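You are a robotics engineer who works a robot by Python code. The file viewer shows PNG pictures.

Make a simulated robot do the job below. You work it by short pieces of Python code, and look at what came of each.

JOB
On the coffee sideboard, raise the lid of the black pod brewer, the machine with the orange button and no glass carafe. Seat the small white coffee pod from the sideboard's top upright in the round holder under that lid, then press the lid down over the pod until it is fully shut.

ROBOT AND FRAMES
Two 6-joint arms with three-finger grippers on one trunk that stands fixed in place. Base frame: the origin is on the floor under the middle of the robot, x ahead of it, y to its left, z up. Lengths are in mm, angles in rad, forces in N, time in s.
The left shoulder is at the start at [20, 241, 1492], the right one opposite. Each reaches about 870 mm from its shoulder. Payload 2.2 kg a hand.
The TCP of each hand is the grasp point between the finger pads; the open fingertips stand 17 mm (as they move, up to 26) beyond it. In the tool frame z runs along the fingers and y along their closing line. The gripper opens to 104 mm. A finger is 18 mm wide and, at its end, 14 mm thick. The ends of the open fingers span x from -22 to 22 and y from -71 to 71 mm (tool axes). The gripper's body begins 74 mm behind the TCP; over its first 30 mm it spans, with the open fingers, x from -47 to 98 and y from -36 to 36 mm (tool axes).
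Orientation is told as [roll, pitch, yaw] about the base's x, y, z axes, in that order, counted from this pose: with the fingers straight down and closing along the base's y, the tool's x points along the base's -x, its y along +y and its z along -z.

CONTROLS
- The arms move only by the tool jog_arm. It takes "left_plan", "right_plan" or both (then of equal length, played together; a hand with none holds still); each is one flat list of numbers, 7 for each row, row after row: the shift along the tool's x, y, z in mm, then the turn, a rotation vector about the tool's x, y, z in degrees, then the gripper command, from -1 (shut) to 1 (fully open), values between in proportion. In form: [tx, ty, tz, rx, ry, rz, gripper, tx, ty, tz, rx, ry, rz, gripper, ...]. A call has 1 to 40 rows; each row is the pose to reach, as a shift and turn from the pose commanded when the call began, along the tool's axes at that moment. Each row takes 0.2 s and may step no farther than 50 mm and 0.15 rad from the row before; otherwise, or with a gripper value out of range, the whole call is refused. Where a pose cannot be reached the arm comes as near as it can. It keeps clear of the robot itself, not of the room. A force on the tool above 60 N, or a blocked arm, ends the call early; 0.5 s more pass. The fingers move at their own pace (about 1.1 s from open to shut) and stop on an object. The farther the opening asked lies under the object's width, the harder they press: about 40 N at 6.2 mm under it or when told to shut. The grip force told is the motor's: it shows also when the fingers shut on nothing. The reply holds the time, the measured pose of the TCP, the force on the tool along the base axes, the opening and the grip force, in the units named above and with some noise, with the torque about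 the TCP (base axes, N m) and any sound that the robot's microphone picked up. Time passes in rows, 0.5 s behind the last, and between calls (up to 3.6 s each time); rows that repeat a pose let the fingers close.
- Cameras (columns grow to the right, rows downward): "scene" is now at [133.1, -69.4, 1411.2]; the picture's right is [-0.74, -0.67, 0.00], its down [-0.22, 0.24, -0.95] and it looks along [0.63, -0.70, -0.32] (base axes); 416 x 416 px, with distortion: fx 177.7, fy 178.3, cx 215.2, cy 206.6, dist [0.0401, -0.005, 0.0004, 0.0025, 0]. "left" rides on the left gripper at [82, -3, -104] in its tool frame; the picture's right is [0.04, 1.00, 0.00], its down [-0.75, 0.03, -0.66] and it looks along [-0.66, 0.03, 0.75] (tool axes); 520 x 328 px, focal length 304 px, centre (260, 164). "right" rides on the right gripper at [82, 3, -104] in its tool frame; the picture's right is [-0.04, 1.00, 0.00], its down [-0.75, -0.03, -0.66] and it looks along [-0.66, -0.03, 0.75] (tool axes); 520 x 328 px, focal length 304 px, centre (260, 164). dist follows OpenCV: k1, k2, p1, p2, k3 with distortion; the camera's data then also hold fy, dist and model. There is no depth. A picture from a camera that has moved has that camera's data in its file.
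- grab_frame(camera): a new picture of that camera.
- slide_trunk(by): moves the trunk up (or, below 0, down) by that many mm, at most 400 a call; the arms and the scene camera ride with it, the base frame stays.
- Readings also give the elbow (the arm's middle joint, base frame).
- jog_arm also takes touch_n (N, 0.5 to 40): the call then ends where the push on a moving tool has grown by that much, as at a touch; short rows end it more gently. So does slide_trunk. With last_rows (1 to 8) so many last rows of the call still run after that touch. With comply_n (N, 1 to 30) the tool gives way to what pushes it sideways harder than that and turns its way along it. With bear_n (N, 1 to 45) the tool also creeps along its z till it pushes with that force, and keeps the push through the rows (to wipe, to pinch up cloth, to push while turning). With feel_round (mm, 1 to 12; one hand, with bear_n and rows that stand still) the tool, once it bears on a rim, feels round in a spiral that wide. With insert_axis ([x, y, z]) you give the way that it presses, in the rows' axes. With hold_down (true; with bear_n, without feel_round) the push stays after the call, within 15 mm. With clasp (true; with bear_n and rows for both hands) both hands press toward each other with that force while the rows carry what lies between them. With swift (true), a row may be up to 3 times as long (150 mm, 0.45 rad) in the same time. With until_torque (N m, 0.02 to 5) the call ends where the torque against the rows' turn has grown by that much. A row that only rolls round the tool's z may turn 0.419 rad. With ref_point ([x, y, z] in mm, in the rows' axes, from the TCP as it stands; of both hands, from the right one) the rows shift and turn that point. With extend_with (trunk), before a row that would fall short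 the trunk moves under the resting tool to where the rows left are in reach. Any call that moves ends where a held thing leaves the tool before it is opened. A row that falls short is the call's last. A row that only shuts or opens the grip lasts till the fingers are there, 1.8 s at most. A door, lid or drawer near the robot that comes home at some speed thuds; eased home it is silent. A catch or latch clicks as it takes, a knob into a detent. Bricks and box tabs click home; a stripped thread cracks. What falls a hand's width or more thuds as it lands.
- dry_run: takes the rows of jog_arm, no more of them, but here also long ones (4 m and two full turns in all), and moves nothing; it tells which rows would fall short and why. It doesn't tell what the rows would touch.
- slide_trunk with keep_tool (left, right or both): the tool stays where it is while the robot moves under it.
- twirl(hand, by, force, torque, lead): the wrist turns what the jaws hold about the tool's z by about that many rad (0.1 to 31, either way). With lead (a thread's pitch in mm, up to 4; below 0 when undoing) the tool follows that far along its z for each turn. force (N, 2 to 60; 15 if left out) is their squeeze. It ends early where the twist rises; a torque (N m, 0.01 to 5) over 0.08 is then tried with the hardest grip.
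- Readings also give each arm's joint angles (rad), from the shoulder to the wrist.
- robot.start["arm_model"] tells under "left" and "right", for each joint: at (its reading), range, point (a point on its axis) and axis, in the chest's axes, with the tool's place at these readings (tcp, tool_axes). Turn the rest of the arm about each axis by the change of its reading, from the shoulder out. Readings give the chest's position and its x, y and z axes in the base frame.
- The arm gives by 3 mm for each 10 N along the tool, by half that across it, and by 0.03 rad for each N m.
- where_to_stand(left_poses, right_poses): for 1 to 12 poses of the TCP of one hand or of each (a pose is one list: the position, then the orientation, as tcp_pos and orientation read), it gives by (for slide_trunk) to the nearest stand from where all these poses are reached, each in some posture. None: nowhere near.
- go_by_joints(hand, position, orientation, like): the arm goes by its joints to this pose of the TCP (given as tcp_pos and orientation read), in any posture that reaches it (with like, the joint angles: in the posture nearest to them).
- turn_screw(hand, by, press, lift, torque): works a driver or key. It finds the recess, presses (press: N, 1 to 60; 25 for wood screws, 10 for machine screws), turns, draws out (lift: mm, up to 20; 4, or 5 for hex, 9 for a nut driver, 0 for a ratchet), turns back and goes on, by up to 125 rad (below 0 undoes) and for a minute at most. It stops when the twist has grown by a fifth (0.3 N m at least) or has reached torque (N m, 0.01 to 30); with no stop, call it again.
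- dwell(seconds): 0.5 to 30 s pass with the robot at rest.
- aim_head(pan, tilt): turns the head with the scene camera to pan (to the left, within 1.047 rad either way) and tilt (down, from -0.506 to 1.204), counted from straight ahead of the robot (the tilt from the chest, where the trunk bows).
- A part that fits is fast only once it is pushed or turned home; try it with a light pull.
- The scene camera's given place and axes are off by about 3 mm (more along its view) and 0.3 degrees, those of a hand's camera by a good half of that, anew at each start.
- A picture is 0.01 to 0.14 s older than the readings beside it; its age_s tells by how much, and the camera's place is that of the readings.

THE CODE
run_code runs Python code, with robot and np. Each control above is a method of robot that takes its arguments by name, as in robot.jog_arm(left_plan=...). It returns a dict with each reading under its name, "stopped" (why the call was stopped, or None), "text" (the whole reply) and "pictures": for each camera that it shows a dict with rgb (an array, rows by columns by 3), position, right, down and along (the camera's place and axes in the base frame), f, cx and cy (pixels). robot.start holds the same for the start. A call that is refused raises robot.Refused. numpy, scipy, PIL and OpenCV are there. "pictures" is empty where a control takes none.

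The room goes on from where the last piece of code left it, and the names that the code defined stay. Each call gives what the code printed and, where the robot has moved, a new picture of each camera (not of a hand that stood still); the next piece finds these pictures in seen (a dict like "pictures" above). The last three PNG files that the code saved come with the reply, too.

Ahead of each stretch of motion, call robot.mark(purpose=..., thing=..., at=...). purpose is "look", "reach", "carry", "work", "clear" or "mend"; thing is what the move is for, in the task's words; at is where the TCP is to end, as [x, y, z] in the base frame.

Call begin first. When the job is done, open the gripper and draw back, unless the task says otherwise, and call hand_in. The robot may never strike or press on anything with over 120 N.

Request:
begin()

```text
The code runs in /workdir/runs/start0.
clock: 0.0
left_tcp_pos: [613.3, 240.6, 1201.2]
left_orientation: [0.0, 0.0, 0.001]
left_force: [-0.2, -0.2, -0.1]
left_moment: [0.01, -0.03, -0.01]
left_opening: 103.8
left_grasp_force: 0.1
left_joint angles: [0.923, 0.0, 0.0, 1.077, 0.0, -1.998, 0.0]
left_elbow: [313.5, 239.5, 1311.2]
right_tcp_pos: [428.1, -471.4, 1503.8]
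right_orientation: [0.001, 0.001, 0.001]
right_force: [-0.7, 0.0, -1.5]
right_moment: [0.01, -0.01, -0.01]
right_opening: 104.1
right_grasp_force: 0.0
right_joint angles: [-0.232, 2.505, 0.0, 1.525, 2.512, -1.374, -0.03]
right_elbow: [110.3, -445.5, 1753.0]
trunk travel left (down, up): [-684.0, 58.0]
chest position: [0.8, 0.2, 1491.9]
chest axes: [[1.0, -0.0002, -0.0012], [0.0002, 1.0, 0.0001], [0.0012, -0.0001, 1.0]]
head pan, tilt: [-0.838, 0.33]
at 0 s; pictures: scene, right, left
```

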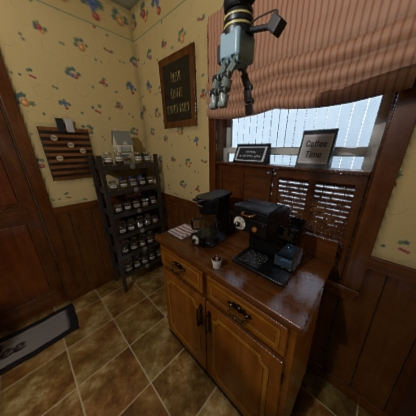

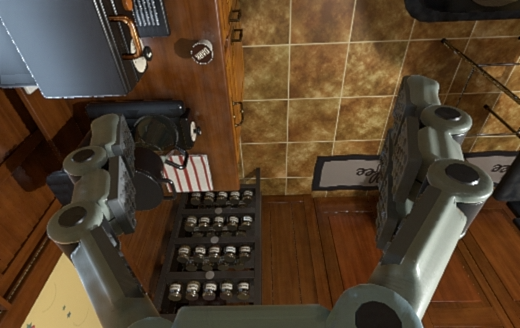

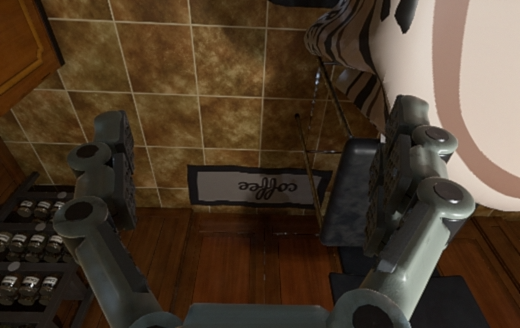

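```python
from PIL import Image
import cv2, json
S=robot.start
print(S.keys())
for k,p in S['pictures'].items():
    print(k,{a:b for a,b in p.items() if a!='rgb'})
print(S['arm_model'])
def crop(p,box,scale,name):
    im=Image.fromarray(np.array(p['rgb']).astype(np.uint8)).crop(box)
    im=im.resize((int(im.width*scale),int(im.height*scale)),Image.BICUBIC)
    im.save(name)
crop(S['pictures']['scene'],(150,170,350,330),5,'a.png')
crop(S['pictures']['right'],(0,0,260,200),4,'b.png')
```

```text
dict_keys(['stopped', 'text', 'clock', 'left_tcp_pos', 'left_orientation', 'left_force', 'left_moment', 'left_opening', 'left_grasp_force', 'left_joint angles', 'left_elbow', 'right_tcp_pos', 'right_orientation', 'right_force', 'right_moment', 'right_opening', 'right_grasp_force', 'right_joint angles', 'right_elbow', 'trunk travel left (down, up)', 'chest position', 'chest axes', 'head pan, tilt', 'pictures', 'arm_model'])
scene {'position': array([ 133.1,  -69.4, 1411.2]), 'right': array([-7.427e-01, -6.696e-01,  2.000e-04]), 'down': array([-0.2175,  0.2409, -0.9459]), 'along': array([ 0.6333, -0.7026, -0.3245]), 'f': 177.7, 'cx': 215.2, 'cy': 206.6, 'fy': 178.3, 'dist': array([ 0.0401, -0.005 ,  0.0004,  0.0025,  0.    ]), 'model': 'radial', 'age_s': 0.049}
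right {'position': array([ 348.6, -468. , 1606.2]), 'right': array([3.890e-02, 9.993e-01, 3.000e-04]), 'down': array([ 0.753 , -0.0296,  0.6574]), 'along': array([ 0.6569, -0.0253, -0.7536]), 'f': 303.7, 'cx': 260.0, 'cy': 164.0, 'age_s': 0.048}
left {'position': array([ 532.2,  237.5, 1303.2]), 'right': array([-0.0392,  0.9992, -0.0018]), 'down': array([0.7521, 0.0307, 0.6583]), 'along': array([ 0.6579,  0.0244, -0.7527]), 'f': 303.7, 'cx': 260.0, 'cy': 164.0, 'age_s': 0.035}
{'left': {'at': [0.92363, 0.0, 0.0, 1.07634, 0.0, -1.99927, 0.0], 'range': [[-1.15192, 2.96706], [-0.40143, 2.56563], [0.0, 0.0], [0.03491, 2.51327], [-2.86234, 2.86234], [-2.00713, 2.00713], [-3.00197, 3.00197]], 'point': [[19.4, 170.4, 0.2], [19.4, 241.3, 0.2], [101.5, 241.3, -61.8], [311.6, 241.3, -182.3], [416.4, 241.3, -167.7], [612.3, 241.3, -78.0], [612.3, 241.3, -133.0]], 'axis': [[0.0, -1.0, 0.0001], [0.6026, 0.0001, 0.7981], [0.0, 0.0, 0.0], [0.0, -1.0, 0.0001], [-0.9091, 0.0, -0.4166], [0.0, -1.0, 0.0], [-0.0013, 0.0, 1.0]], 'slides': [False, False, False, False, False, False, False], 'tcp': [612.5, 241.3, -290.1], 'tool_axes': [[-1.0, 0.0, -0.0013], [0.0, 1.0, 0.0], [0.0013, 0.0, -1.0]]}, 'right': {'at': [-0.23195, 2.50507, 0.0, 1.52524, 2.51083, -1.37392, -0.02915], 'range': [[-1.15192, 2.96706], [-0.40143, 2.56563], [0.0, 0.0], [0.03491, 2.51327], [-2.86234, 2.86234], [-2.00713, 2.00713], [-3.00197, 3.00197]], 'point': [[19.4, -170.1, 0.3], [19.4, -241.0, 0.3], [38.4, -302.2, 80.9], [112.3, -445.0, 261.9], [216.0, -465.8, 266.4], [427.2, -471.7, 224.7], [427.4, -471.7, 169.7]], 'axis': [[0.0, -1.0, 0.0001], [-0.9733, 0.0, 0.2294], [0.0, 0.0, 0.0], [0.1364, 0.8042, 0.5785], [0.9807, -0.0271, -0.1935], [-0.0276, -0.9996, 0.0001], [0.0022, -0.0002, -1.0]], 'slides': [False, False, False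, False, False, False, False], 'tcp': [427.7, -471.7, 12.6], 'tool_axes': [[-1.0, -0.0016, -0.0022], [-0.0016, 1.0, -0.0002], [0.0022, -0.0002, -1.0]]}}
at 0 s; pictures: a.png, b.png
```

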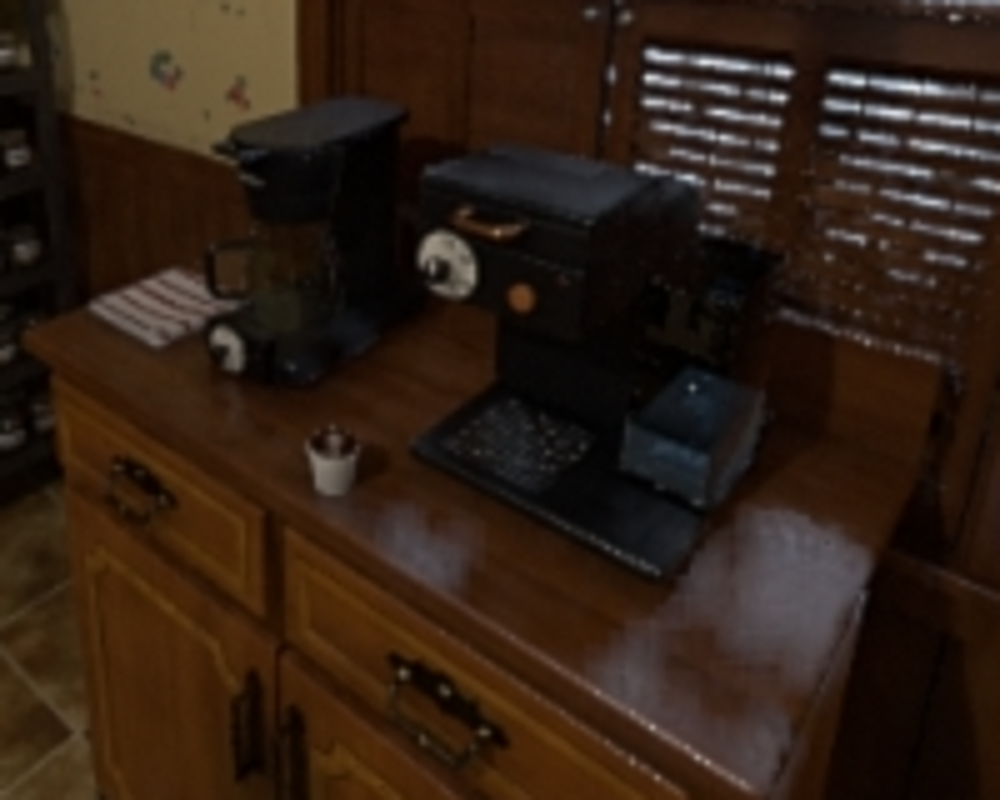

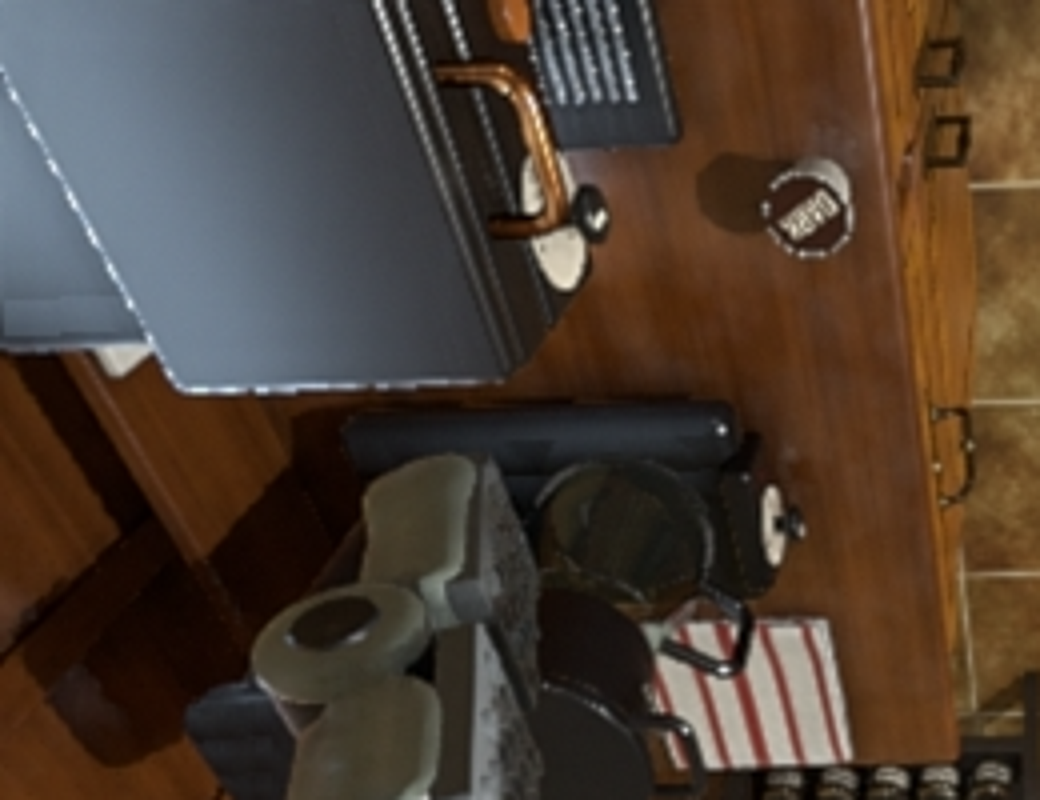

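```python
from scipy.spatial.transform import Rotation as Rot
def ray(p,u,v):
    if 'dist' in p and p.get('dist') is not None:
        K=np.array([[p['f'],0,p['cx']],[0,p.get('fy',p['f']),p['cy']],[0,0,1.]])
        x,y=cv2.undistortPoints(np.array([[[u,v]]],float),K,np.array(p['dist'],float))[0,0]
    else:
        x=(u-p['cx'])/p['f'];y=(v-p['cy'])/p['f']
    d=np.array(p['along'])+x*np.array(p['right'])+y*np.array(p['down'])
    return np.array(p['position'],float),d/np.linalg.norm(d)
def proj(p,X):
    X=np.atleast_2d(np.array(X,float))-p['position']
    c=np.stack([X@p['right'],X@p['down'],X@p['along']],1)
    K=np.array([[p['f'],0,p['cx']],[0,p.get('fy',p['f']),p['cy']],[0,0,1.]])
    d=np.array(p['dist'],float) if p.get('dist') is not None else np.zeros(5)
    uv,_=cv2.projectPoints(c,np.zeros(3),np.zeros(3),K,d)
    return uv[:,0,:]
def tri(*obs):
    A=np.zeros((3,3));b=np.zeros(3);rs=[]
    for p,u,v in obs:
        o,d=ray(p,u,v);M=np.eye(3)-np.outer(d,d);A+=M;b+=M@o;rs.append((o,d))
    X=np.linalg.solve(A,b)
    return X.round(1),[round(float(np.linalg.norm(np.cross(X-o,d))),1) for o,d in rs]
def onz(p,u,v,z):
    o,d=ray(p,u,v);return (o+d*(z-o[2])/d[2]).round(1)
def avg(cam,n=6):
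    ps=[robot.grab_frame(camera=cam)['pictures'][cam] for i in range(n)]
    p=dict(ps[-1]);p['rgb']=np.mean([np.array(q['rgb'],float) for q in ps],0)
    for k in ['position','right','down','along']: p[k]=np.mean([q[k] for q in ps],0)
    return p
def crop(p,box,scale,name,gamma=1.0,grid=True,pts=None):
    a=(np.clip(np.array(p['rgb'],float)/255,0,1)**gamma*255).astype(np.uint8)
    im=Image.fromarray(a).crop(box)
    im=im.resize((int(im.width*scale),int(im.height*scale)),Image.BICUBIC)
    a=np.array(im)
    if grid:
        st=10 if scale>=5 else 20 if scale>=3 else 50
        for u in range((box[0]//st+1)*st,box[2],st):
            x=int((u+.5-box[0])*scale);cv2.line(a,(x,0),(x,8),(0,255,0),1);cv2.putText(a,str(u),(x-12,20),0,.38,(0,255,0),1)
        for v in range((box[1]//st+1)*st,box[3],st):
            y=int((v+.5-box[1])*scale);cv2.line(a,(0,y),(8,y),(0,255,0),1);cv2.putText(a,str(v),(10,y+4),0,.38,(0,255,0),1)
    if pts is not None:
        for u,v in pts:
            cv2.circle(a,(int((u+.5-box[0])*scale),int((v+.5-box[1])*scale)),2,(255,0,255),-1)
    Image.fromarray(a).save(name)
s0=avg('scene');r0=avg('right')
crop(s0,(200,185,320,295),9,'a.png',0.6)
crop(r0,(0,0,260,130),4,'b.png',0.7)
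print('pod top',tri((s0,216.2,258),(r0,201.6,53)))
print('button',tri((s0,254,229),(r0,127,2)))
print('knob',tri((s0,236.5,223),(r0,148,53)))
```

```text
pod top (array([ 615. , -613.4,  902.6]), [1.7, 1.7])
button (array([ 463.2, -679.8, 1081.1]), [1.5, 1.5])
knob (array([ 541.9, -666.2, 1088.8]), [2.3, 2.3])
at 0 s; pictures: a.png, b.png
```

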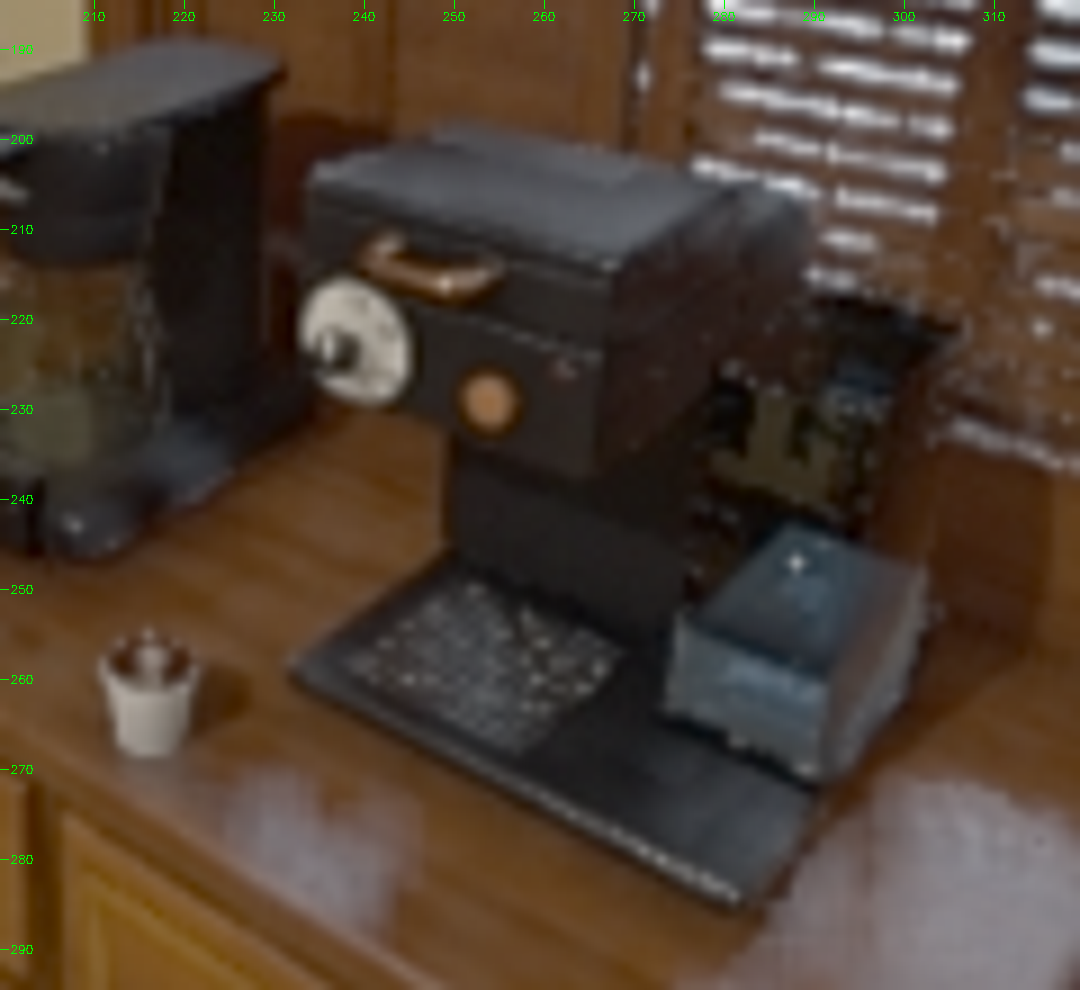

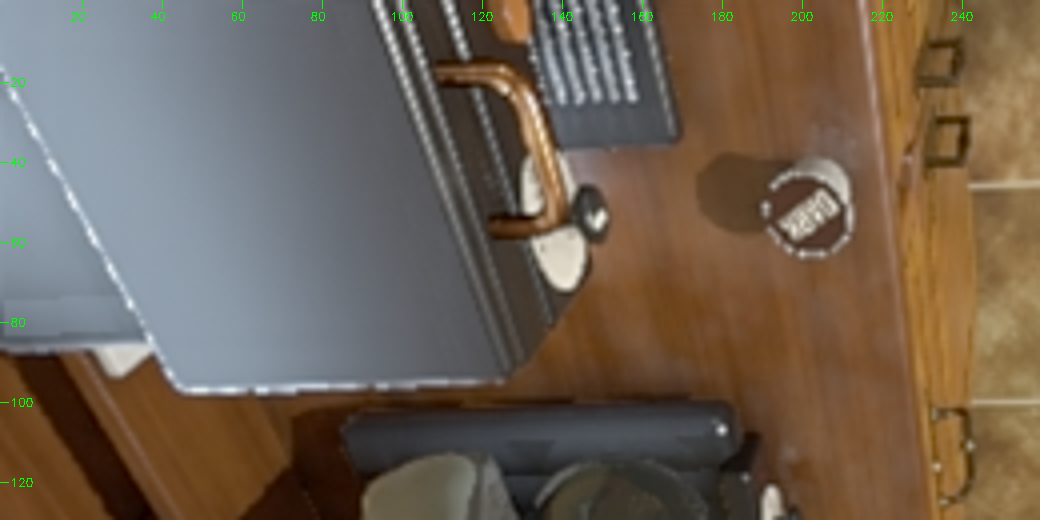

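```python
print('h root near',tri((s0,254.5,214.3),(r0,108.5,17.3)))
print('h root far',tri((s0,243.3,211),(r0,122.5,56.3)))
print('h corner near',tri((s0,250.3,216.6),(r0,127,19.5)))
print('h corner far',tri((s0,239.8,213.7),(r0,138,55)))
print('lid front far',tri((s0,234,204.3),(r0,126,95)))
print('lid back far',tri((s0,249,200),(r0,45,97)))
print('tray front far',tri((s0,231.5,258),(r0,169,34)))
for z in (1160,1170,1180):
    print(z,[onz(r0,*q,z) for q in [(126,95),(45,97),(93,0),(0,17)]],[onz(s0,*q,z) for q in [(267.5,213.5),(281,205.5),(234,204.3)]])
for z in (850,860):
    print(z,[onz(r0,*q,z) for q in [(216,0),(228,100),(238,190)]],[onz(s0,*q,z) for q in [(200,264),(246,293),(216.3,267)]])
crop(s0,(140,0,416,416),3,'a.png',0.6)
crop(r0,(80,0,240,110),7,'b.png',0.6)
```

```text
h root near (array([ 469. , -687.1, 1143.1]), [2.3, 2.3])
h root far (array([ 524.1, -686.2, 1144.1]), [1.4, 1.4])
h corner near (array([ 474.1, -663.7, 1138.5]), [2.4, 2.4])
h corner far (array([ 526.1, -664.2, 1137.3]), [1.9, 1.9])
lid front far (array([ 581.1, -694.8, 1159.7]), [0.9, 0.9])
lid back far (array([ 588.4, -838.3, 1146.1]), [3.1, 3.1])
tray front far (array([ 575.9, -684.5,  884.1]), [2.4, 2.4])
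1160 [array([ 580.2, -695. , 1160. ]), array([ 578.6, -828.5, 1160. ]), array([ 440.7, -692.9, 1160. ]), array([ 456.4, -828.6, 1160. ])] [array([ 416.8, -688.5, 1160. ]), array([ 418.4, -818.5, 1160. ]), array([ 581.7, -694. , 1160. ])]
1170 [array([ 575. , -689.9, 1170. ]), array([ 573.4, -820.4, 1170. ]), array([ 438.6, -687.8, 1170. ]), array([ 454. , -820.6, 1170. ])] [array([ 405.5, -663.8, 1170. ]), array([ 407. , -788.7, 1170. ]), array([ 563.8, -669.1, 1170. ])]
1180 [array([ 569.8, -684.8, 1180. ]), array([ 568.3, -812.3, 1180. ]), array([ 436.6, -682.8, 1180. ]), array([ 451.6, -812.5, 1180. ])] [array([ 394.3, -639.2, 1180. ]), array([ 395.7, -758.9, 1180. ]), array([ 545.9, -644.3, 1180. ])]
850 [array([ 515.5, -573.1,  850. ]), array([ 767.4, -573.4,  850. ]), array([1127.8, -576.7,  850. ])] [array([ 693.7, -577.4,  850. ]), array([ 423.4, -575.7,  850. ]), array([ 617.8, -614.9,  850. ])]
860 [array([ 513.3, -571.7,  860. ]), array([ 761.9, -572. ,  860. ]), array([1117.5, -575.2,  860. ])] [array([ 683.7, -568.3,  860. ]), array([ 418.3, -566.7,  860. ]), array([ 609.1, -605.2,  860. ])]
at 0 s; pictures: a.png, b.png
```

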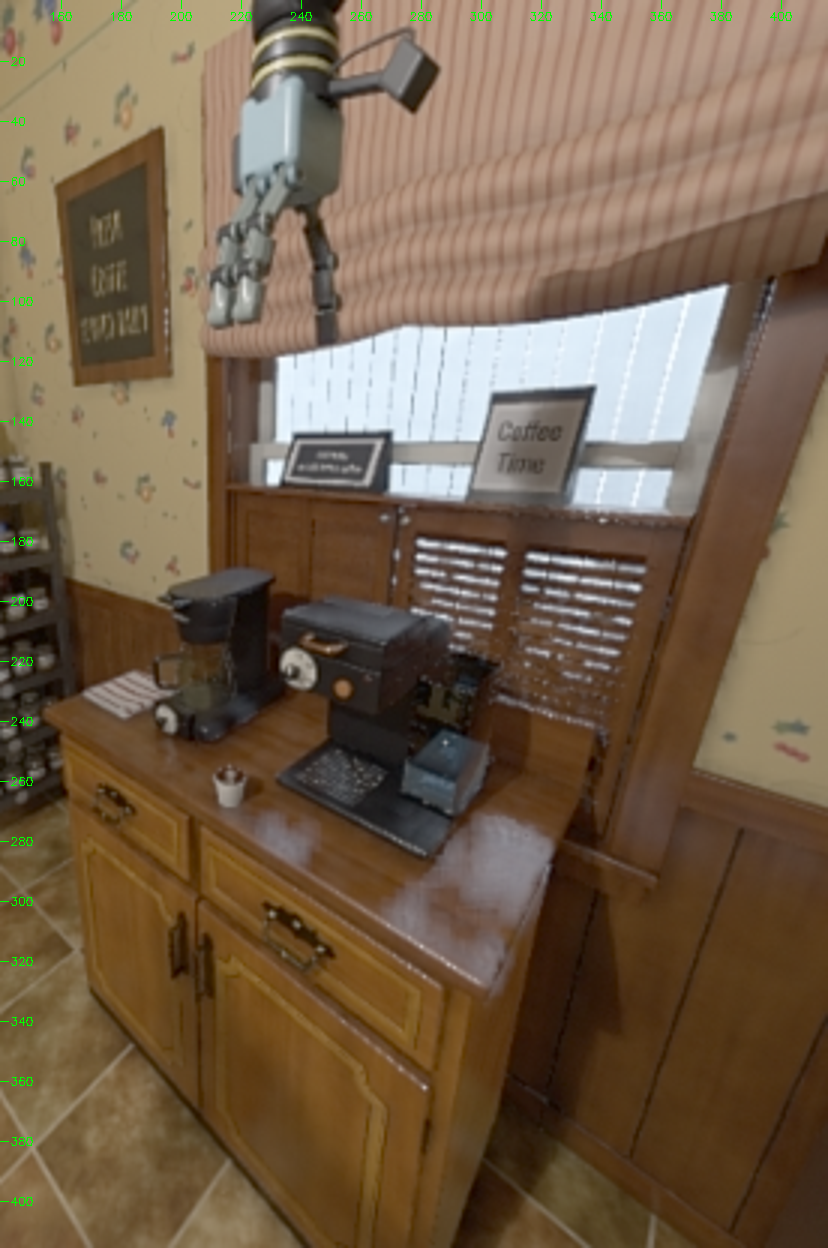

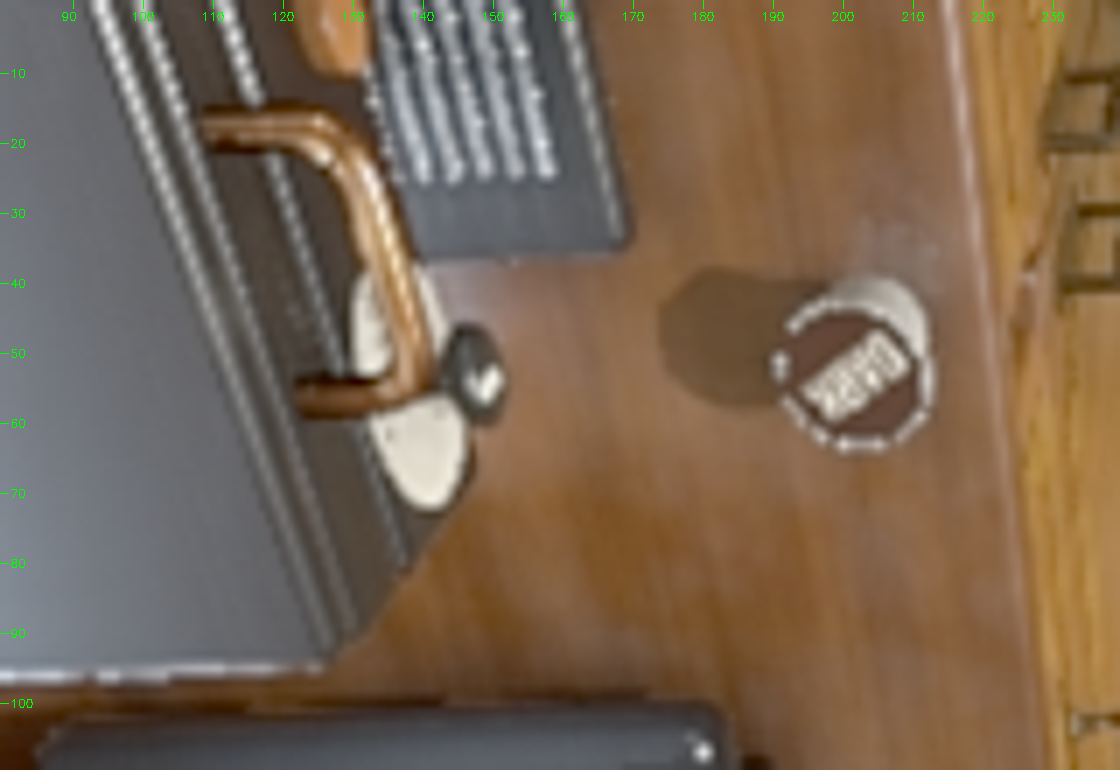

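```python
from scipy.optimize import least_squares
AM=S['arm_model']['right']
R0=np.diag([-1.,1,-1])
def R_of(o): return Rot.from_euler('xyz',o).as_matrix()@R0
def o_of(R): return Rot.from_matrix(R@R0.T).as_euler('xyz')
def fk(q,chest=np.array([0.8,0.2,1491.9]),full=False):
    R=np.eye(3);t=np.zeros(3);pts=[]
    for i in range(7):
        ax=np.array(AM['axis'][i]);p=np.array(AM['point'][i])
        pts.append(R@p+t+chest)
        if np.linalg.norm(ax)<.5: continue
        Ri=Rot.from_rotvec(ax/np.linalg.norm(ax)*(q[i]-AM['at'][i])).as_matrix()
        t=t+R@(p-Ri@p);R=R@Ri
    P=R@np.array(AM['tcp'])+t+chest;Rt=R@np.array(AM['tool_axes']).T
    return (P,Rt,pts) if full else (P,Rt)
idx=[0,1,3,4,5,6]
lo=np.array([AM['range'][i][0] for i in idx]);hi=np.array([AM['range'][i][1] for i in idx])
def ik(P,R,q0,cz=1491.9):
    ch=np.array([0.8,0.2,cz])
    def f(x):
        q=np.zeros(7);q[idx]=x;p,r=fk(q,ch)
        return np.r_[p-P,200*Rot.from_matrix(r@R.T).as_rotvec()]
    s=least_squares(f,np.clip(np.array(q0)[idx],lo+1e-4,hi-1e-4),bounds=(lo,hi))
    q=np.zeros(7);q[idx]=s.x
    return q,np.linalg.norm(s.fun)
def allik(P,R,cz=1491.9):
    rng=np.random.default_rng(0);out=[]
    for k in range(30):
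        q0=np.zeros(7);q0[idx]=rng.uniform(lo,hi)
        q,e=ik(P,R,q0,cz)
        if e<1 and not any(np.abs(q-o).max()<.05 for o in out): out.append(q)
    return out
def Rzx(z,x):
    z=np.array(z,float);z/=np.linalg.norm(z);x=np.array(x,float);x=x-z*(x@z);x/=np.linalg.norm(x)
    return np.stack([x,np.cross(z,x),z],1)
def dirv(az,pitch):
    az,pitch=np.radians([az,pitch]);return np.array([np.cos(az)*np.cos(pitch),np.sin(az)*np.cos(pitch),-np.sin(pitch)])
np.set_printoptions(precision=2,suppress=True,linewidth=150)
tests={'handle camnear':([497,-652,1140],Rzx(dirv(-90,0),[-1,0,0])),
'handle camfar':([497,-652,1140],Rzx(dirv(-90,0),[1,0,0])),
'open camnear':([497,-835,1300],Rzx(dirv(-90,40),[-1,0,0])),
'open camfar':([497,-835,1300],Rzx(dirv(-90,40),[1,0,0])),
'open down':([497,-835,1300],Rzx(dirv(-90,89),[-1,0,0])),
'pod down':([615,-613,900],Rzx(dirv(-90,89),[-1,0,0])),
'pod up45':([615,-613,900],Rzx(dirv(-35,50),[0,0,1])),
'holder up45':([497,-755,1140],Rzx(dirv(-70,50),[0,0,1])),
}
for k,(P,R) in tests.items():
    w=robot.where_to_stand(right_poses=[list(map(float,P))+list(map(float,o_of(R)))])
    print(k,w['text'])
    for cz in (1492,1250):
        for q in allik(np.array(P),R,cz): print('   ',cz,q,fk(q,np.array([0,0,cz]),True)[2][3])
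```

```text
handle camnear by: -200.0
    1492 [ 0.5   0.35  0.    0.86  1.84  1.34 -2.96] [ 200.05 -360.2  1224.27]
    1492 [ 0.5   0.35  0.    0.86 -1.3  -1.34  0.18] [ 199.86 -360.21 1224.15]
    1250 [0.57 0.52 0.   1.48 2.09 1.53 2.65] [ 205.08 -411.07 1015.18]
    1250 [ 0.57  0.52  0.    1.48 -1.05 -1.53 -0.49] [ 204.96 -411.06 1015.08]
handle camfar by: -200.0
    1492 [0.5  0.35 0.   0.86 1.84 1.34 0.18] [ 199.96 -360.21 1224.22]
    1492 [ 0.5   0.35  0.    0.86 -1.3  -1.34 -2.96] [ 199.77 -360.22 1224.09]
    1250 [ 0.57  0.52  0.    1.48 -1.05 -1.53  2.65] [ 204.85 -411.11 1015.03]
    1250 [ 0.57  0.52  0.    1.48  2.09  1.53 -0.49] [ 204.98 -411.11 1015.13]
open camnear by: None
    1492 [1.04 0.78 0.   0.64 2.8  1.28 2.55] [ 245.46 -481.64 1393.96]
    1492 [ 1.03  0.78  0.    0.64 -0.34 -1.28 -0.59] [ 245.29 -481.68 1393.66]
open camfar by: None
    1492 [ 1.04  0.78  0.    0.64  2.81  1.28 -0.59] [ 245.32 -481.7  1393.77]
    1492 [ 1.03  0.78  0.    0.64 -0.34 -1.28  2.55] [ 245.15 -481.73 1393.48]
open down by: None
pod down by: None
pod up45 by: -500.0
    1250 [ 0.59  0.61  0.    1.09  0.26 -1.09 -2.76] [ 201.38 -436.32 1032.55]
holder up45 by: -200.0
    1492 [ 0.51  0.8   0.    1.    0.14 -1.19 -2.24] [ 164.09 -486.4  1298.59]
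    1250 [-0.64  2.23  0.    1.19 -1.48  0.85  1.3 ] [ 169.56 -512.22 1400.53]
    1250 [ 0.88  0.91  0.    1.19  0.15 -1.67 -2.47] [ 200.94 -512.3  1140.21]
    1250 [-0.64  2.23  0.    1.19  1.66 -0.85 -1.84] [ 169.38 -512.32 1400.54]
at 0 s; pictures: scene
```

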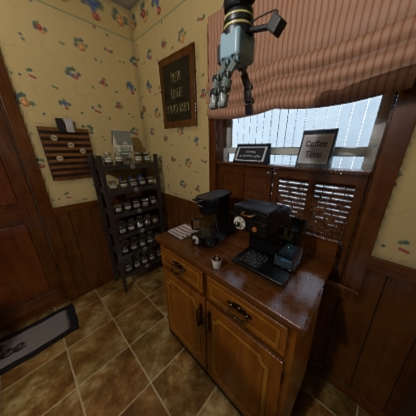

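```python
def onax(p,u,v,ax,val):
    o,d=ray(p,u,v);return (o+d*(val-o[ax])/d[ax]).round(1)
s0=avg('scene',12)
p=dict(s0);p['rgb']=np.clip(s0['rgb']*4,0,255)
crop(p,(228,192,300,245),14,'a.png',0.8)
for q in [(289.5,207.5),(281,205.5),(267.5,213.5),(266.5,224),(265,237.5)]: print(q,onax(s0,*q,0,416))
for q in [(0,87),(36,86),(0,74),(30,74)]: print(q,onax(r0,*q,0,581))
for q in [(137,80),(112,2),(101,2)]: print(q,onax(r0,*q,1,-687))
l0=avg('left',3)
crop(l0,(200,0,520,328),3,'b.png',0.6)
q0=np.array(S['right_joint angles'])
Pp=np.array([497,-575,1165.]);Rp=Rzx(dirv(-90,8),[-1,0,0])
q1,e=ik(Pp,Rp,[0.5,0.35,0,0.86,-1.3,-1.34,0.18]);print(q1,e)
for t in np.linspace(0,1,11):
    P,R,pts=fk(q0+(q1-q0)*t,full=True);print(round(t,1),P,R[:,2],pts[3],pts[5])
```

```text
(289.5, 207.5) [ 416.  -922.  1124.5]
(281, 205.5) [ 416.  -812.2 1162.1]
(267.5, 213.5) [ 416.  -686.7 1160.7]
(266.5, 224) [ 416.  -687.2 1116.1]
(265, 237.5) [ 416.  -685.6 1056.8]
(0, 87) [ 581.  -937.1 1111.8]
(36, 86) [ 581.  -871.4 1113.1]
(0, 74) [ 581.  -974.1 1055.6]
(30, 74) [ 581.  -912.5 1060.9]
(137, 80) [ 573.3 -687.  1120.5]
(112, 2) [ 452.8 -687.  1119. ]
(101, 2) [ 445.2 -687.  1152.1]
[ 0.41  0.26  0.    1.22 -1.18 -1.49 -0.09] 3.6256490744806553e-12
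0.0 [ 428.53 -471.32 1504.53] [ 0.  0. -1.] [ 113.11 -444.82 1753.78] [ 428.01 -471.57 1716.63]
0.1 [ 415.27 -573.64 1481.05] [ 0.06 -0.15 -0.99] [  87.4  -501.09 1707.64] [ 402.45 -542.43 1690.45]
0.2 [ 400.2  -662.97 1444.22] [ 0.09 -0.29 -0.95] [  66.89 -544.31 1648.35] [ 380.03 -600.89 1646.02]
0.3 [ 385.79 -734.43 1396.32] [ 0.1  -0.43 -0.9 ] [  54.   -572.32 1579.55] [ 364.14 -643.22 1586.57]
0.4 [ 375.16 -784.05 1341.04] [ 0.08 -0.55 -0.83] [  50.28 -583.72 1505.6 ] [ 357.38 -666.4  1516.62]
0.5 [ 371.5  -809.21 1283.42] [ 0.05 -0.66 -0.75] [  56.26 -577.94 1431.21] [ 361.19 -668.33 1441.63]
0.6 [ 377.42 -808.84 1229.39] [ 0.01 -0.76 -0.65] [  71.41 -555.25 1361.14] [ 375.74 -647.99 1367.63]
0.7 [ 394.32 -783.33 1185.22] [-0.03 -0.84 -0.54] [  94.18 -516.81 1299.78] [ 399.77 -605.53 1300.73]
0.8 [ 421.86 -734.25 1156.75] [-0.04 -0.9  -0.42] [ 122.13 -464.54 1250.88] [ 430.65 -542.33 1246.61]
0.9 [ 457.64 -663.89 1148.86] [-0.03 -0.96 -0.29] [ 152.17 -401.05 1217.27] [ 464.61 -460.93 1210.06]
1.0 [ 497. -575. 1165.] [-0.   -0.99 -0.14] [ 180.8  -329.53 1200.62] [ 496.97 -364.97 1194.56]
at 0 s; pictures: a.png, b.png
```

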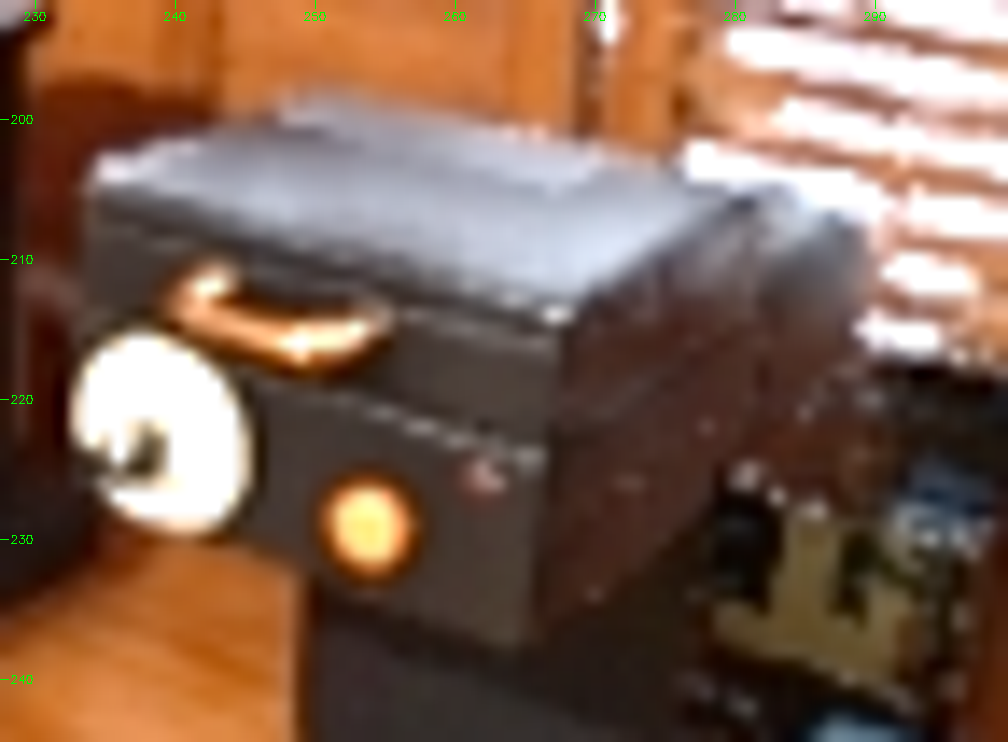

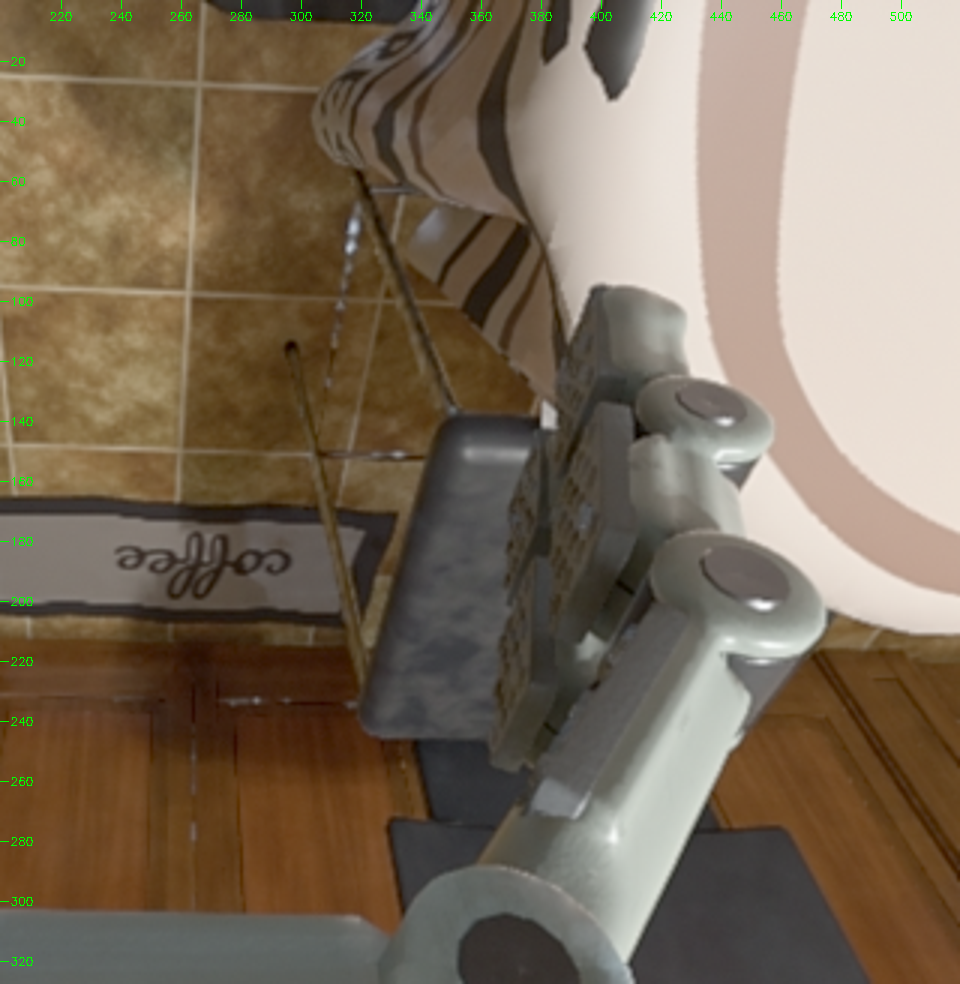

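```python
P0=np.array(S['right_tcp_pos'])
def seg(P,A,B):
    t=np.clip((P-A)@(B-A)/((B-A)@(B-A)),0,1);return np.linalg.norm(P-A-t*(B-A))
for Pp in ([470,-560,1270],[470,-600,1270],[440,-600,1270],[440,-630,1280],[490,-620,1260]):
  for pit in (30,45,60,75):
    Pp=np.array(Pp,float);Rp=Rzx(dirv(-90,pit),[-1,0,0])
    q1,e=ik(Pp,Rp,[0.5,0.35,0,0.86,-1.0,-1.34,0.18])
    tr=np.array([fk(q0+(q1-q0)*t)[0] for t in np.linspace(0,1,21)])
    print(Pp,pit,q1,round(e,1),'dev',round(max(seg(p,P0,Pp) for p in tr)),'miny',tr[:,1].min().round(),'minz',tr[:,2].min().round(),'len',np.linalg.norm(np.diff(tr,axis=0),axis=1).sum().round())
```

```text
[ 470. -560. 1270.] 30 [ 0.47  0.42  0.    1.69 -0.7  -1.89 -0.49] 0.0 dev 183 miny -714.0 minz 1251.0 len 548.0
[ 470. -560. 1270.] 45 [ 0.53  0.52  0.    1.68 -0.37 -2.01 -0.44] 8.7 dev 176 miny -696.0 minz 1257.0 len 517.0
[ 470. -560. 1270.] 60 [ 0.52  0.7   0.    1.67  0.13 -2.01 -0.26] 27.2 dev 159 miny -669.0 minz 1258.0 len 468.0
[ 470. -560. 1270.] 75 [ 0.55  0.84  0.    1.59  0.58 -2.01 -0.13] 25.3 dev 148 miny -648.0 minz 1261.0 len 434.0
[ 470. -600. 1270.] 30 [ 0.47  0.52  0.    1.63 -0.59 -1.85 -0.45] 0.0 dev 164 miny -726.0 minz 1259.0 len 525.0
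[ 470. -600. 1270.] 45 [ 0.54  0.62  0.    1.61 -0.25 -1.98 -0.41] 0.0 dev 161 miny -709.0 minz 1265.0 len 498.0
[ 470. -600. 1270.] 60 [ 0.58  0.74  0.    1.55  0.14 -2.01 -0.32] 10.4 dev 156 miny -693.0 minz 1266.0 len 474.0
[ 470. -600. 1270.] 75 [ 0.63  0.84  0.    1.44  0.5  -2.01 -0.25] 13.2 dev 154 miny -682.0 minz 1265.0 len 460.0
[ 440. -600. 1270.] 30 [ 0.38  0.59  0.    1.75 -0.51 -1.92 -0.42] 0.0 dev 139 miny -708.0 minz 1263.0 len 481.0
[ 440. -600. 1270.] 45 [ 0.43  0.71  0.    1.74 -0.13 -2.01 -0.34] 6.7 dev 134 miny -689.0 minz 1266.0 len 450.0
[ 440. -600. 1270.] 60 [ 0.44  0.88  0.    1.69  0.34 -2.01 -0.19] 13.8 dev 125 miny -665.0 minz 1265.0 len 414.0
[ 440. -600. 1270.] 75 [ 0.5   0.96  0.    1.56  0.67 -2.01 -0.14] 10.4 dev 126 miny -657.0 minz 1267.0 len 405.0
[ 440. -630. 1280.] 30 [ 0.39  0.67  0.    1.71 -0.42 -1.89 -0.4 ] 0.0 dev 125 miny -718.0 minz 1276.0 len 461.0
[ 440. -630. 1280.] 45 [ 0.46  0.78  0.    1.68 -0.06 -1.99 -0.34] 0.0 dev 125 miny -701.0 minz 1280.0 len 438.0
[ 440. -630. 1280.] 60 [ 0.51  0.9   0.    1.6   0.32 -2.01 -0.26] 5.5 dev 124 miny -687.0 minz 1278.0 len 419.0
[ 440. -630. 1280.] 75 [ 0.57  0.97  0.    1.46  0.63 -2.01 -0.24] 6.1 dev 129 miny -682.0 minz 1278.0 len 419.0
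[ 490. -620. 1260.] 30 [ 0.52  0.52  0.    1.5  -0.58 -1.77 -0.42] 0.0 dev 178 miny -749.0 minz 1250.0 len 558.0
[ 490. -620. 1260.] 45 [ 0.59  0.61  0.    1.48 -0.26 -1.89 -0.42] 0.0 dev 175 miny -732.0 minz 1256.0 len 533.0
[ 490. -620. 1260.] 60 [ 0.67  0.69  0.    1.39  0.05 -1.96 -0.39] 0.0 dev 176 miny -722.0 minz 1259.0 len 524.0
[ 490. -620. 1260.] 75 [ 0.76  0.76  0.    1.25  0.33 -2.   -0.38] 0.0 dev 185 miny -721.0 minz 1260.0 len 532.0
at 0 s; pictures: none, as the robot has not moved
```

```python
Pp=np.array([470,-600,1275.]);Rp=Rzx(dirv(-90,35),[-1,0,0])
q1,e=ik(Pp,Rp,[0.5,0.35,0,0.86,-1.0,-1.34,0.18]);print(q1,e)
robot.mark(purpose="reach",thing="handle of the pod brewer's lid",at=[497,-650,1140])
r=robot.go_by_joints(hand='right',position=Pp.tolist(),orientation=o_of(Rp).tolist(),like=q1.tolist())
print(r['text'])
```

```text
[ 0.5   0.55  0.    1.64 -0.48 -1.91 -0.45] 5.48220347539922e-13
clock: 4.7
left_tcp_pos: [613.1, 240.9, 1201.0]
left_orientation: [0.0, 0.0, 0.001]
left_force: [0.6, -0.7, -0.5]
left_moment: [0.01, 0.01, 0.02]
left_opening: 103.8
left_grasp_force: 0.2
left_joint angles: [0.923, 0.0, 0.0, 1.077, 0.0, -2.0, 0.0]
left_elbow: [313.5, 239.5, 1311.2]
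right_tcp_pos: [469.1, -600.4, 1275.1]
right_orientation: [-0.959, 0.002, 0.001]
right_force: [0.5, 0.7, -0.3]
right_moment: [0.01, -0.02, -0.03]
right_opening: 104.1
right_grasp_force: 0.0
right_joint angles: [0.499, 0.557, 0.0, 1.642, -0.473, -1.913, -0.456]
right_elbow: [186.6, -420.9, 1249.9]
trunk travel left (down, up): [-684.0, 58.0]
chest position: [1.0, 0.2, 1492.2]
chest axes: [[1.0, 0.0, -0.0013], [0.0, 1.0, 0.0002], [0.0013, -0.0002, 1.0]]
head pan, tilt: [-0.838, 0.33]
at 5 s; pictures: scene, right
```

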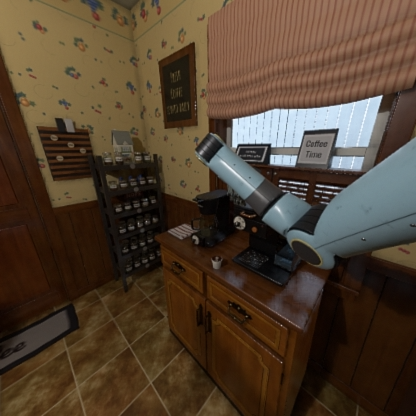

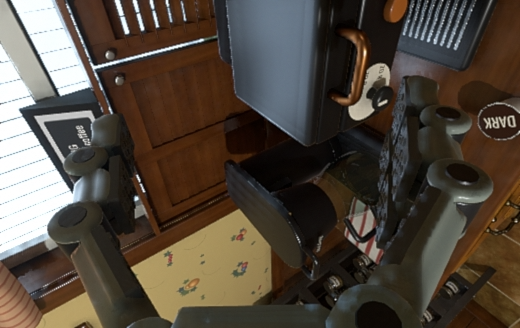

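```python
r1=avg('right')
print({a:b for a,b in r1.items() if a!='rgb'})
crop(r1,(205,0,415,155),5,'a.png',0.55)
crop(r1,(315,15,405,125),9,'b.png',0.6)
crop(r1,(460,85,520,155),10,'c.png',0.7)
```

```text
{'position': array([ 387.9, -513.6, 1331.9]), 'right': array([ 0.04,  0.57, -0.82]), 'down': array([0.75, 0.52, 0.4 ]), 'along': array([ 0.66, -0.63, -0.41]), 'f': 303.7, 'cx': 260.0, 'cy': 164.0, 'age_s': 0.043}
at 5 s; pictures: a.png, b.png, c.png
```

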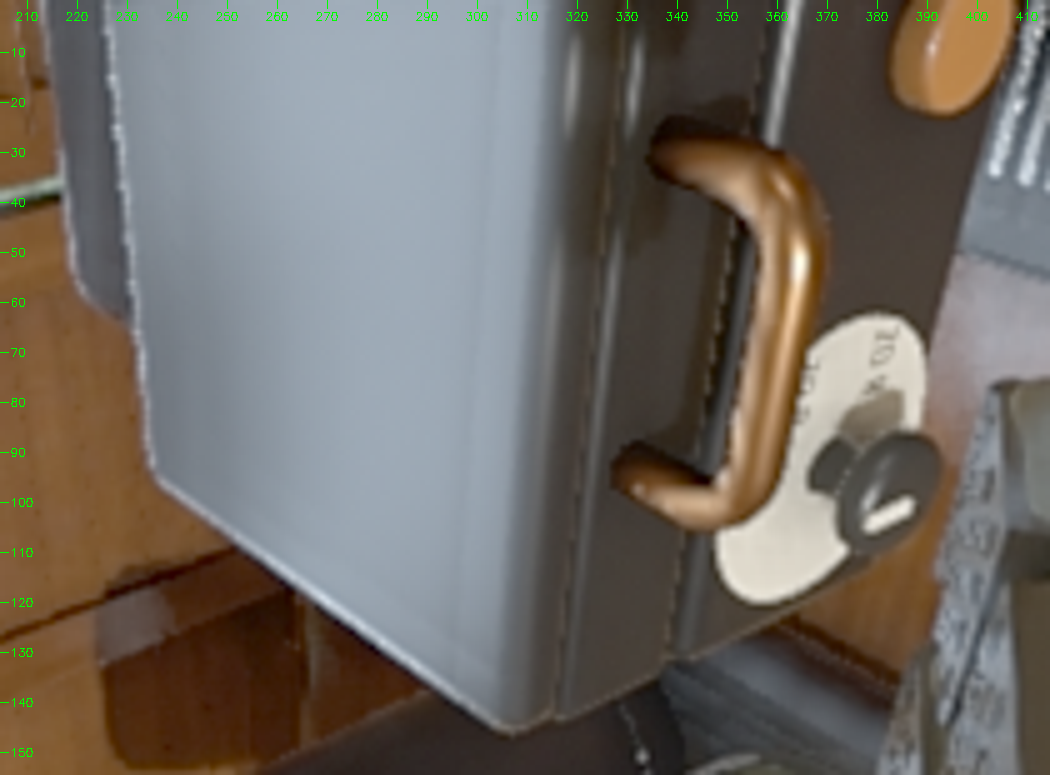

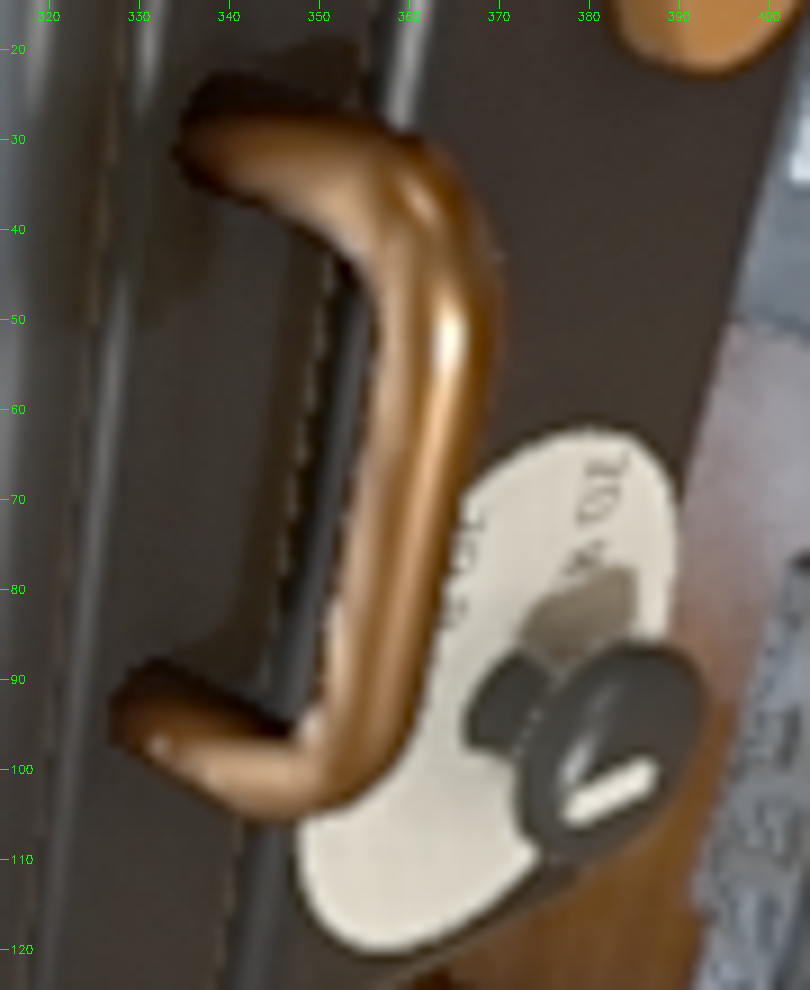

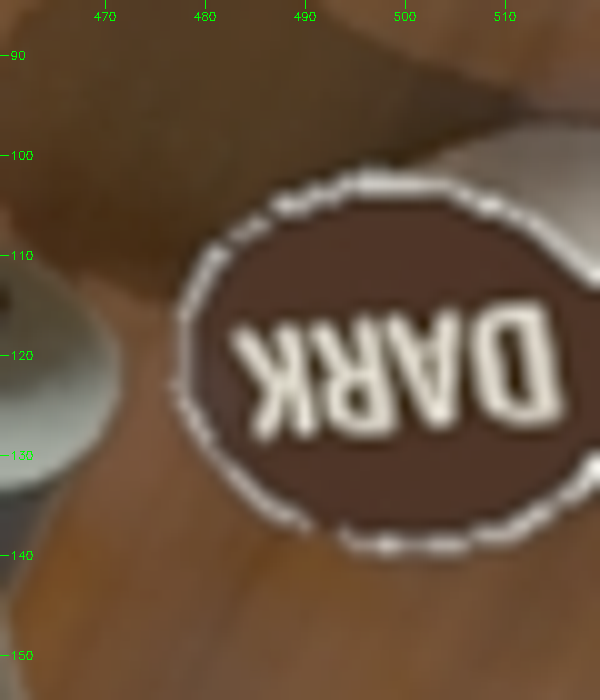

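```python
print('pod',tri((s0,216.2,258),(r0,201.8,53),(r1,499.3,120.8)))
print('root near',tri((s0,254.5,214.3),(r0,109.5,17.7),(r1,339.5,29.5)))
print('root far',tri((s0,243.3,211),(r0,123.3,56.3),(r1,331.5,93.3)))
print('lid front far',tri((s0,234,204.3),(r0,126,95),(r1,306,146)))
print('lid back far',tri((r0,45,97),(r1,235.5,95)))
print('seam front far',tri((r0,137,81),(r1,338.5,131)))
print('knob',tri((s0,236.5,223),(r0,148,53),(r1,383,99)))
print('rear body far',onax(r1,220,57,0,581),onax(r1,230,65,0,581))
# fit the handle centre line
def hline(x0,x1,yb,z,rc=10,yr=-690):
    t=np.linspace(0,np.pi/2,20)
    a=[[x0,y,z] for y in np.linspace(yr,yb-rc,40)]+[[x0+rc-rc*np.cos(k),yb-rc+rc*np.sin(k),z] for k in t]+[[x,yb,z] for x in np.linspace(x0+rc,x1-rc,120)]+[[x1-rc+rc*np.sin(k),yb-rc+rc*np.cos(k),z] for k in t]+[[x1,y,z] for y in np.linspace(yb-rc,yr,40)]
    return np.array(a)
obs=[(r1,[(342,30.3),(350,32.8),(363,55),(360,70),(357,85),(335,95.5),(340,98.5)]),(r0,[(112,17.7),(118,17.7),(132.2,30),(135,40),(137.5,48),(126,56.2),(131,56.1)]),(s0,[(242,214.7),(245,215.4),(248,216.1)])]
def f(x):
    L=hline(*x);out=[]
    for p,pts in obs:
        uv=proj(p,L)
        for q in pts:
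            q=np.array(q,float);i=np.argmin(np.linalg.norm(uv-q,axis=1));i=np.clip(i,2,len(uv)-3);d=uv[i+2]-uv[i-2];d/=np.linalg.norm(d);e=q-uv[i];out.append(d[0]*e[1]-d[1]*e[0])
    return out
s=least_squares(f,[469,524,-662,1140]);print(s.x,np.round(s.fun,1))
print('bar dia',11.8/303.7*((np.array([497,-662,1138])-r1['position'])@r1['along'])*np.cos(np.arctan(100/303.7)))
print([onz(r1,*q,903) for q in [(477,121),(499,101.5),(500,140)]])
```

```text
pod (array([ 612.9, -611.8,  903.6]), [2.3, 1.8, 2.5])
root near (array([ 468.1, -684.4, 1142.9]), [2.2, 2.6, 2.9])
root far (array([ 522.8, -683.6, 1143.6]), [1.9, 2.0, 3.1])
lid front far (array([ 581. , -694.1, 1158.7]), [1.5, 1.4, 2.2])
lid back far (array([ 580. , -830.6, 1157.4]), [0.1, 0.1])
seam front far (array([ 578.8, -690.4, 1113.3]), [0.5, 0.5])
knob (array([ 540.5, -665.2, 1088.4]), [3.1, 2.3, 2.7])
rear body far [ 581.  -958.5 1108.7] [ 581.  -920.  1112.5]
[ 470.37  528.   -663.35 1132.49] [-0.  -0.1 -0.8 -0.6 -0.4 -0.1 -0.4  0.   0.3  0.7  0.9  0.8  0.4  0.3  0.7  0.9  1.1]
bar dia 9.056150624810787
[array([ 622.5, -633.4,  903. ]), array([ 587.8, -621.4,  903. ]), array([ 634.2, -599.4,  903. ])]
at 5 s; pictures: none, as the robot has not moved
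```

```python
last=r
def cur(): return np.array(last['right_tcp_pos'],float),R_of(last['right_orientation'])
cmdP,cmdR,cmdG=Pp.copy(),Rp.copy(),1.0
def G(mm): return float(np.clip(mm/52-1,-1,1))
def rows_of(poses):
    out=[]
    for P,R,g in poses:
        out+=list(cmdR.T@(np.array(P)-cmdP))+list(np.degrees(Rot.from_matrix(cmdR.T@R).as_rotvec()))+[g]
    return [float(v) for v in out]
def show(r):
    print('t',r['clock'],'stopped',r['stopped'],'pos',r['right_tcp_pos'],'ori',list(r['right_orientation']),'F',r['right_force'],'M',r['right_moment'],'open',r['right_opening'],'gf',r['right_grasp_force'],'q',r['right_joint angles'])
    for k in r:
        if k not in S: print(k,r[k])
def play(poses,**kw):
    global last,cmdP,cmdR,cmdG
    r=robot.jog_arm(right_plan=rows_of(poses),**kw);last=r;show(r)
    if r['stopped'] or any(k in kw for k in ('comply_n','bear_n')): cmdP,cmdR=cur()
    else: cmdP,cmdR=np.array(poses[-1][0],float),poses[-1][1]
    cmdG=poses[-1][2]
    return r
def ease(t): return t*t*(3-2*t)
def slerp(Ra,Rb,s): return Ra@Rot.from_rotvec(s*Rot.from_matrix(Ra.T@Rb).as_rotvec()).as_matrix()
def line(P,R=None,g=None,n=None,v=30,frm=None):
    Pa,Ra,ga=frm if frm is not None else (cmdP,cmdR,cmdG)
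    R=Ra if R is None else R;g=ga if g is None else g;P=np.array(P,float)
    if n is None: n=int(max(2,np.ceil(np.linalg.norm(P-Pa)*1.5/v),np.ceil(Rot.from_matrix(Ra.T@R).magnitude()*1.5/0.13)))
    return [(Pa+(P-Pa)*ease(t),slerp(Ra,R,ease(t)),ga+(g-ga)*t) for t in np.arange(1,n+1)/n]
def dry(poses): print(robot.dry_run(right_plan=rows_of(poses))['text'])
Rh=Rzx(dirv(-90,0),[-1,0,0])
pl=line([498,-610,1138],Rh,G(40));dry(pl)
r=play(pl)
```

```text
every row is in reach
t 6.7 stopped None pos [498.4, -610.4, 1139.6] ori [-1.572, -0.001, -0.002] F [0.3, -0.9, 0.5] M [-0.01, -0.02, 0.03] open 40.2 gf 0.0 q [0.461, 0.288, 0.0, 0.953, -1.335, -1.408, 0.14]
right joints allow a turn about the tool's z of [2.793, -3.142]
at 7 s; pictures: scene, right
```

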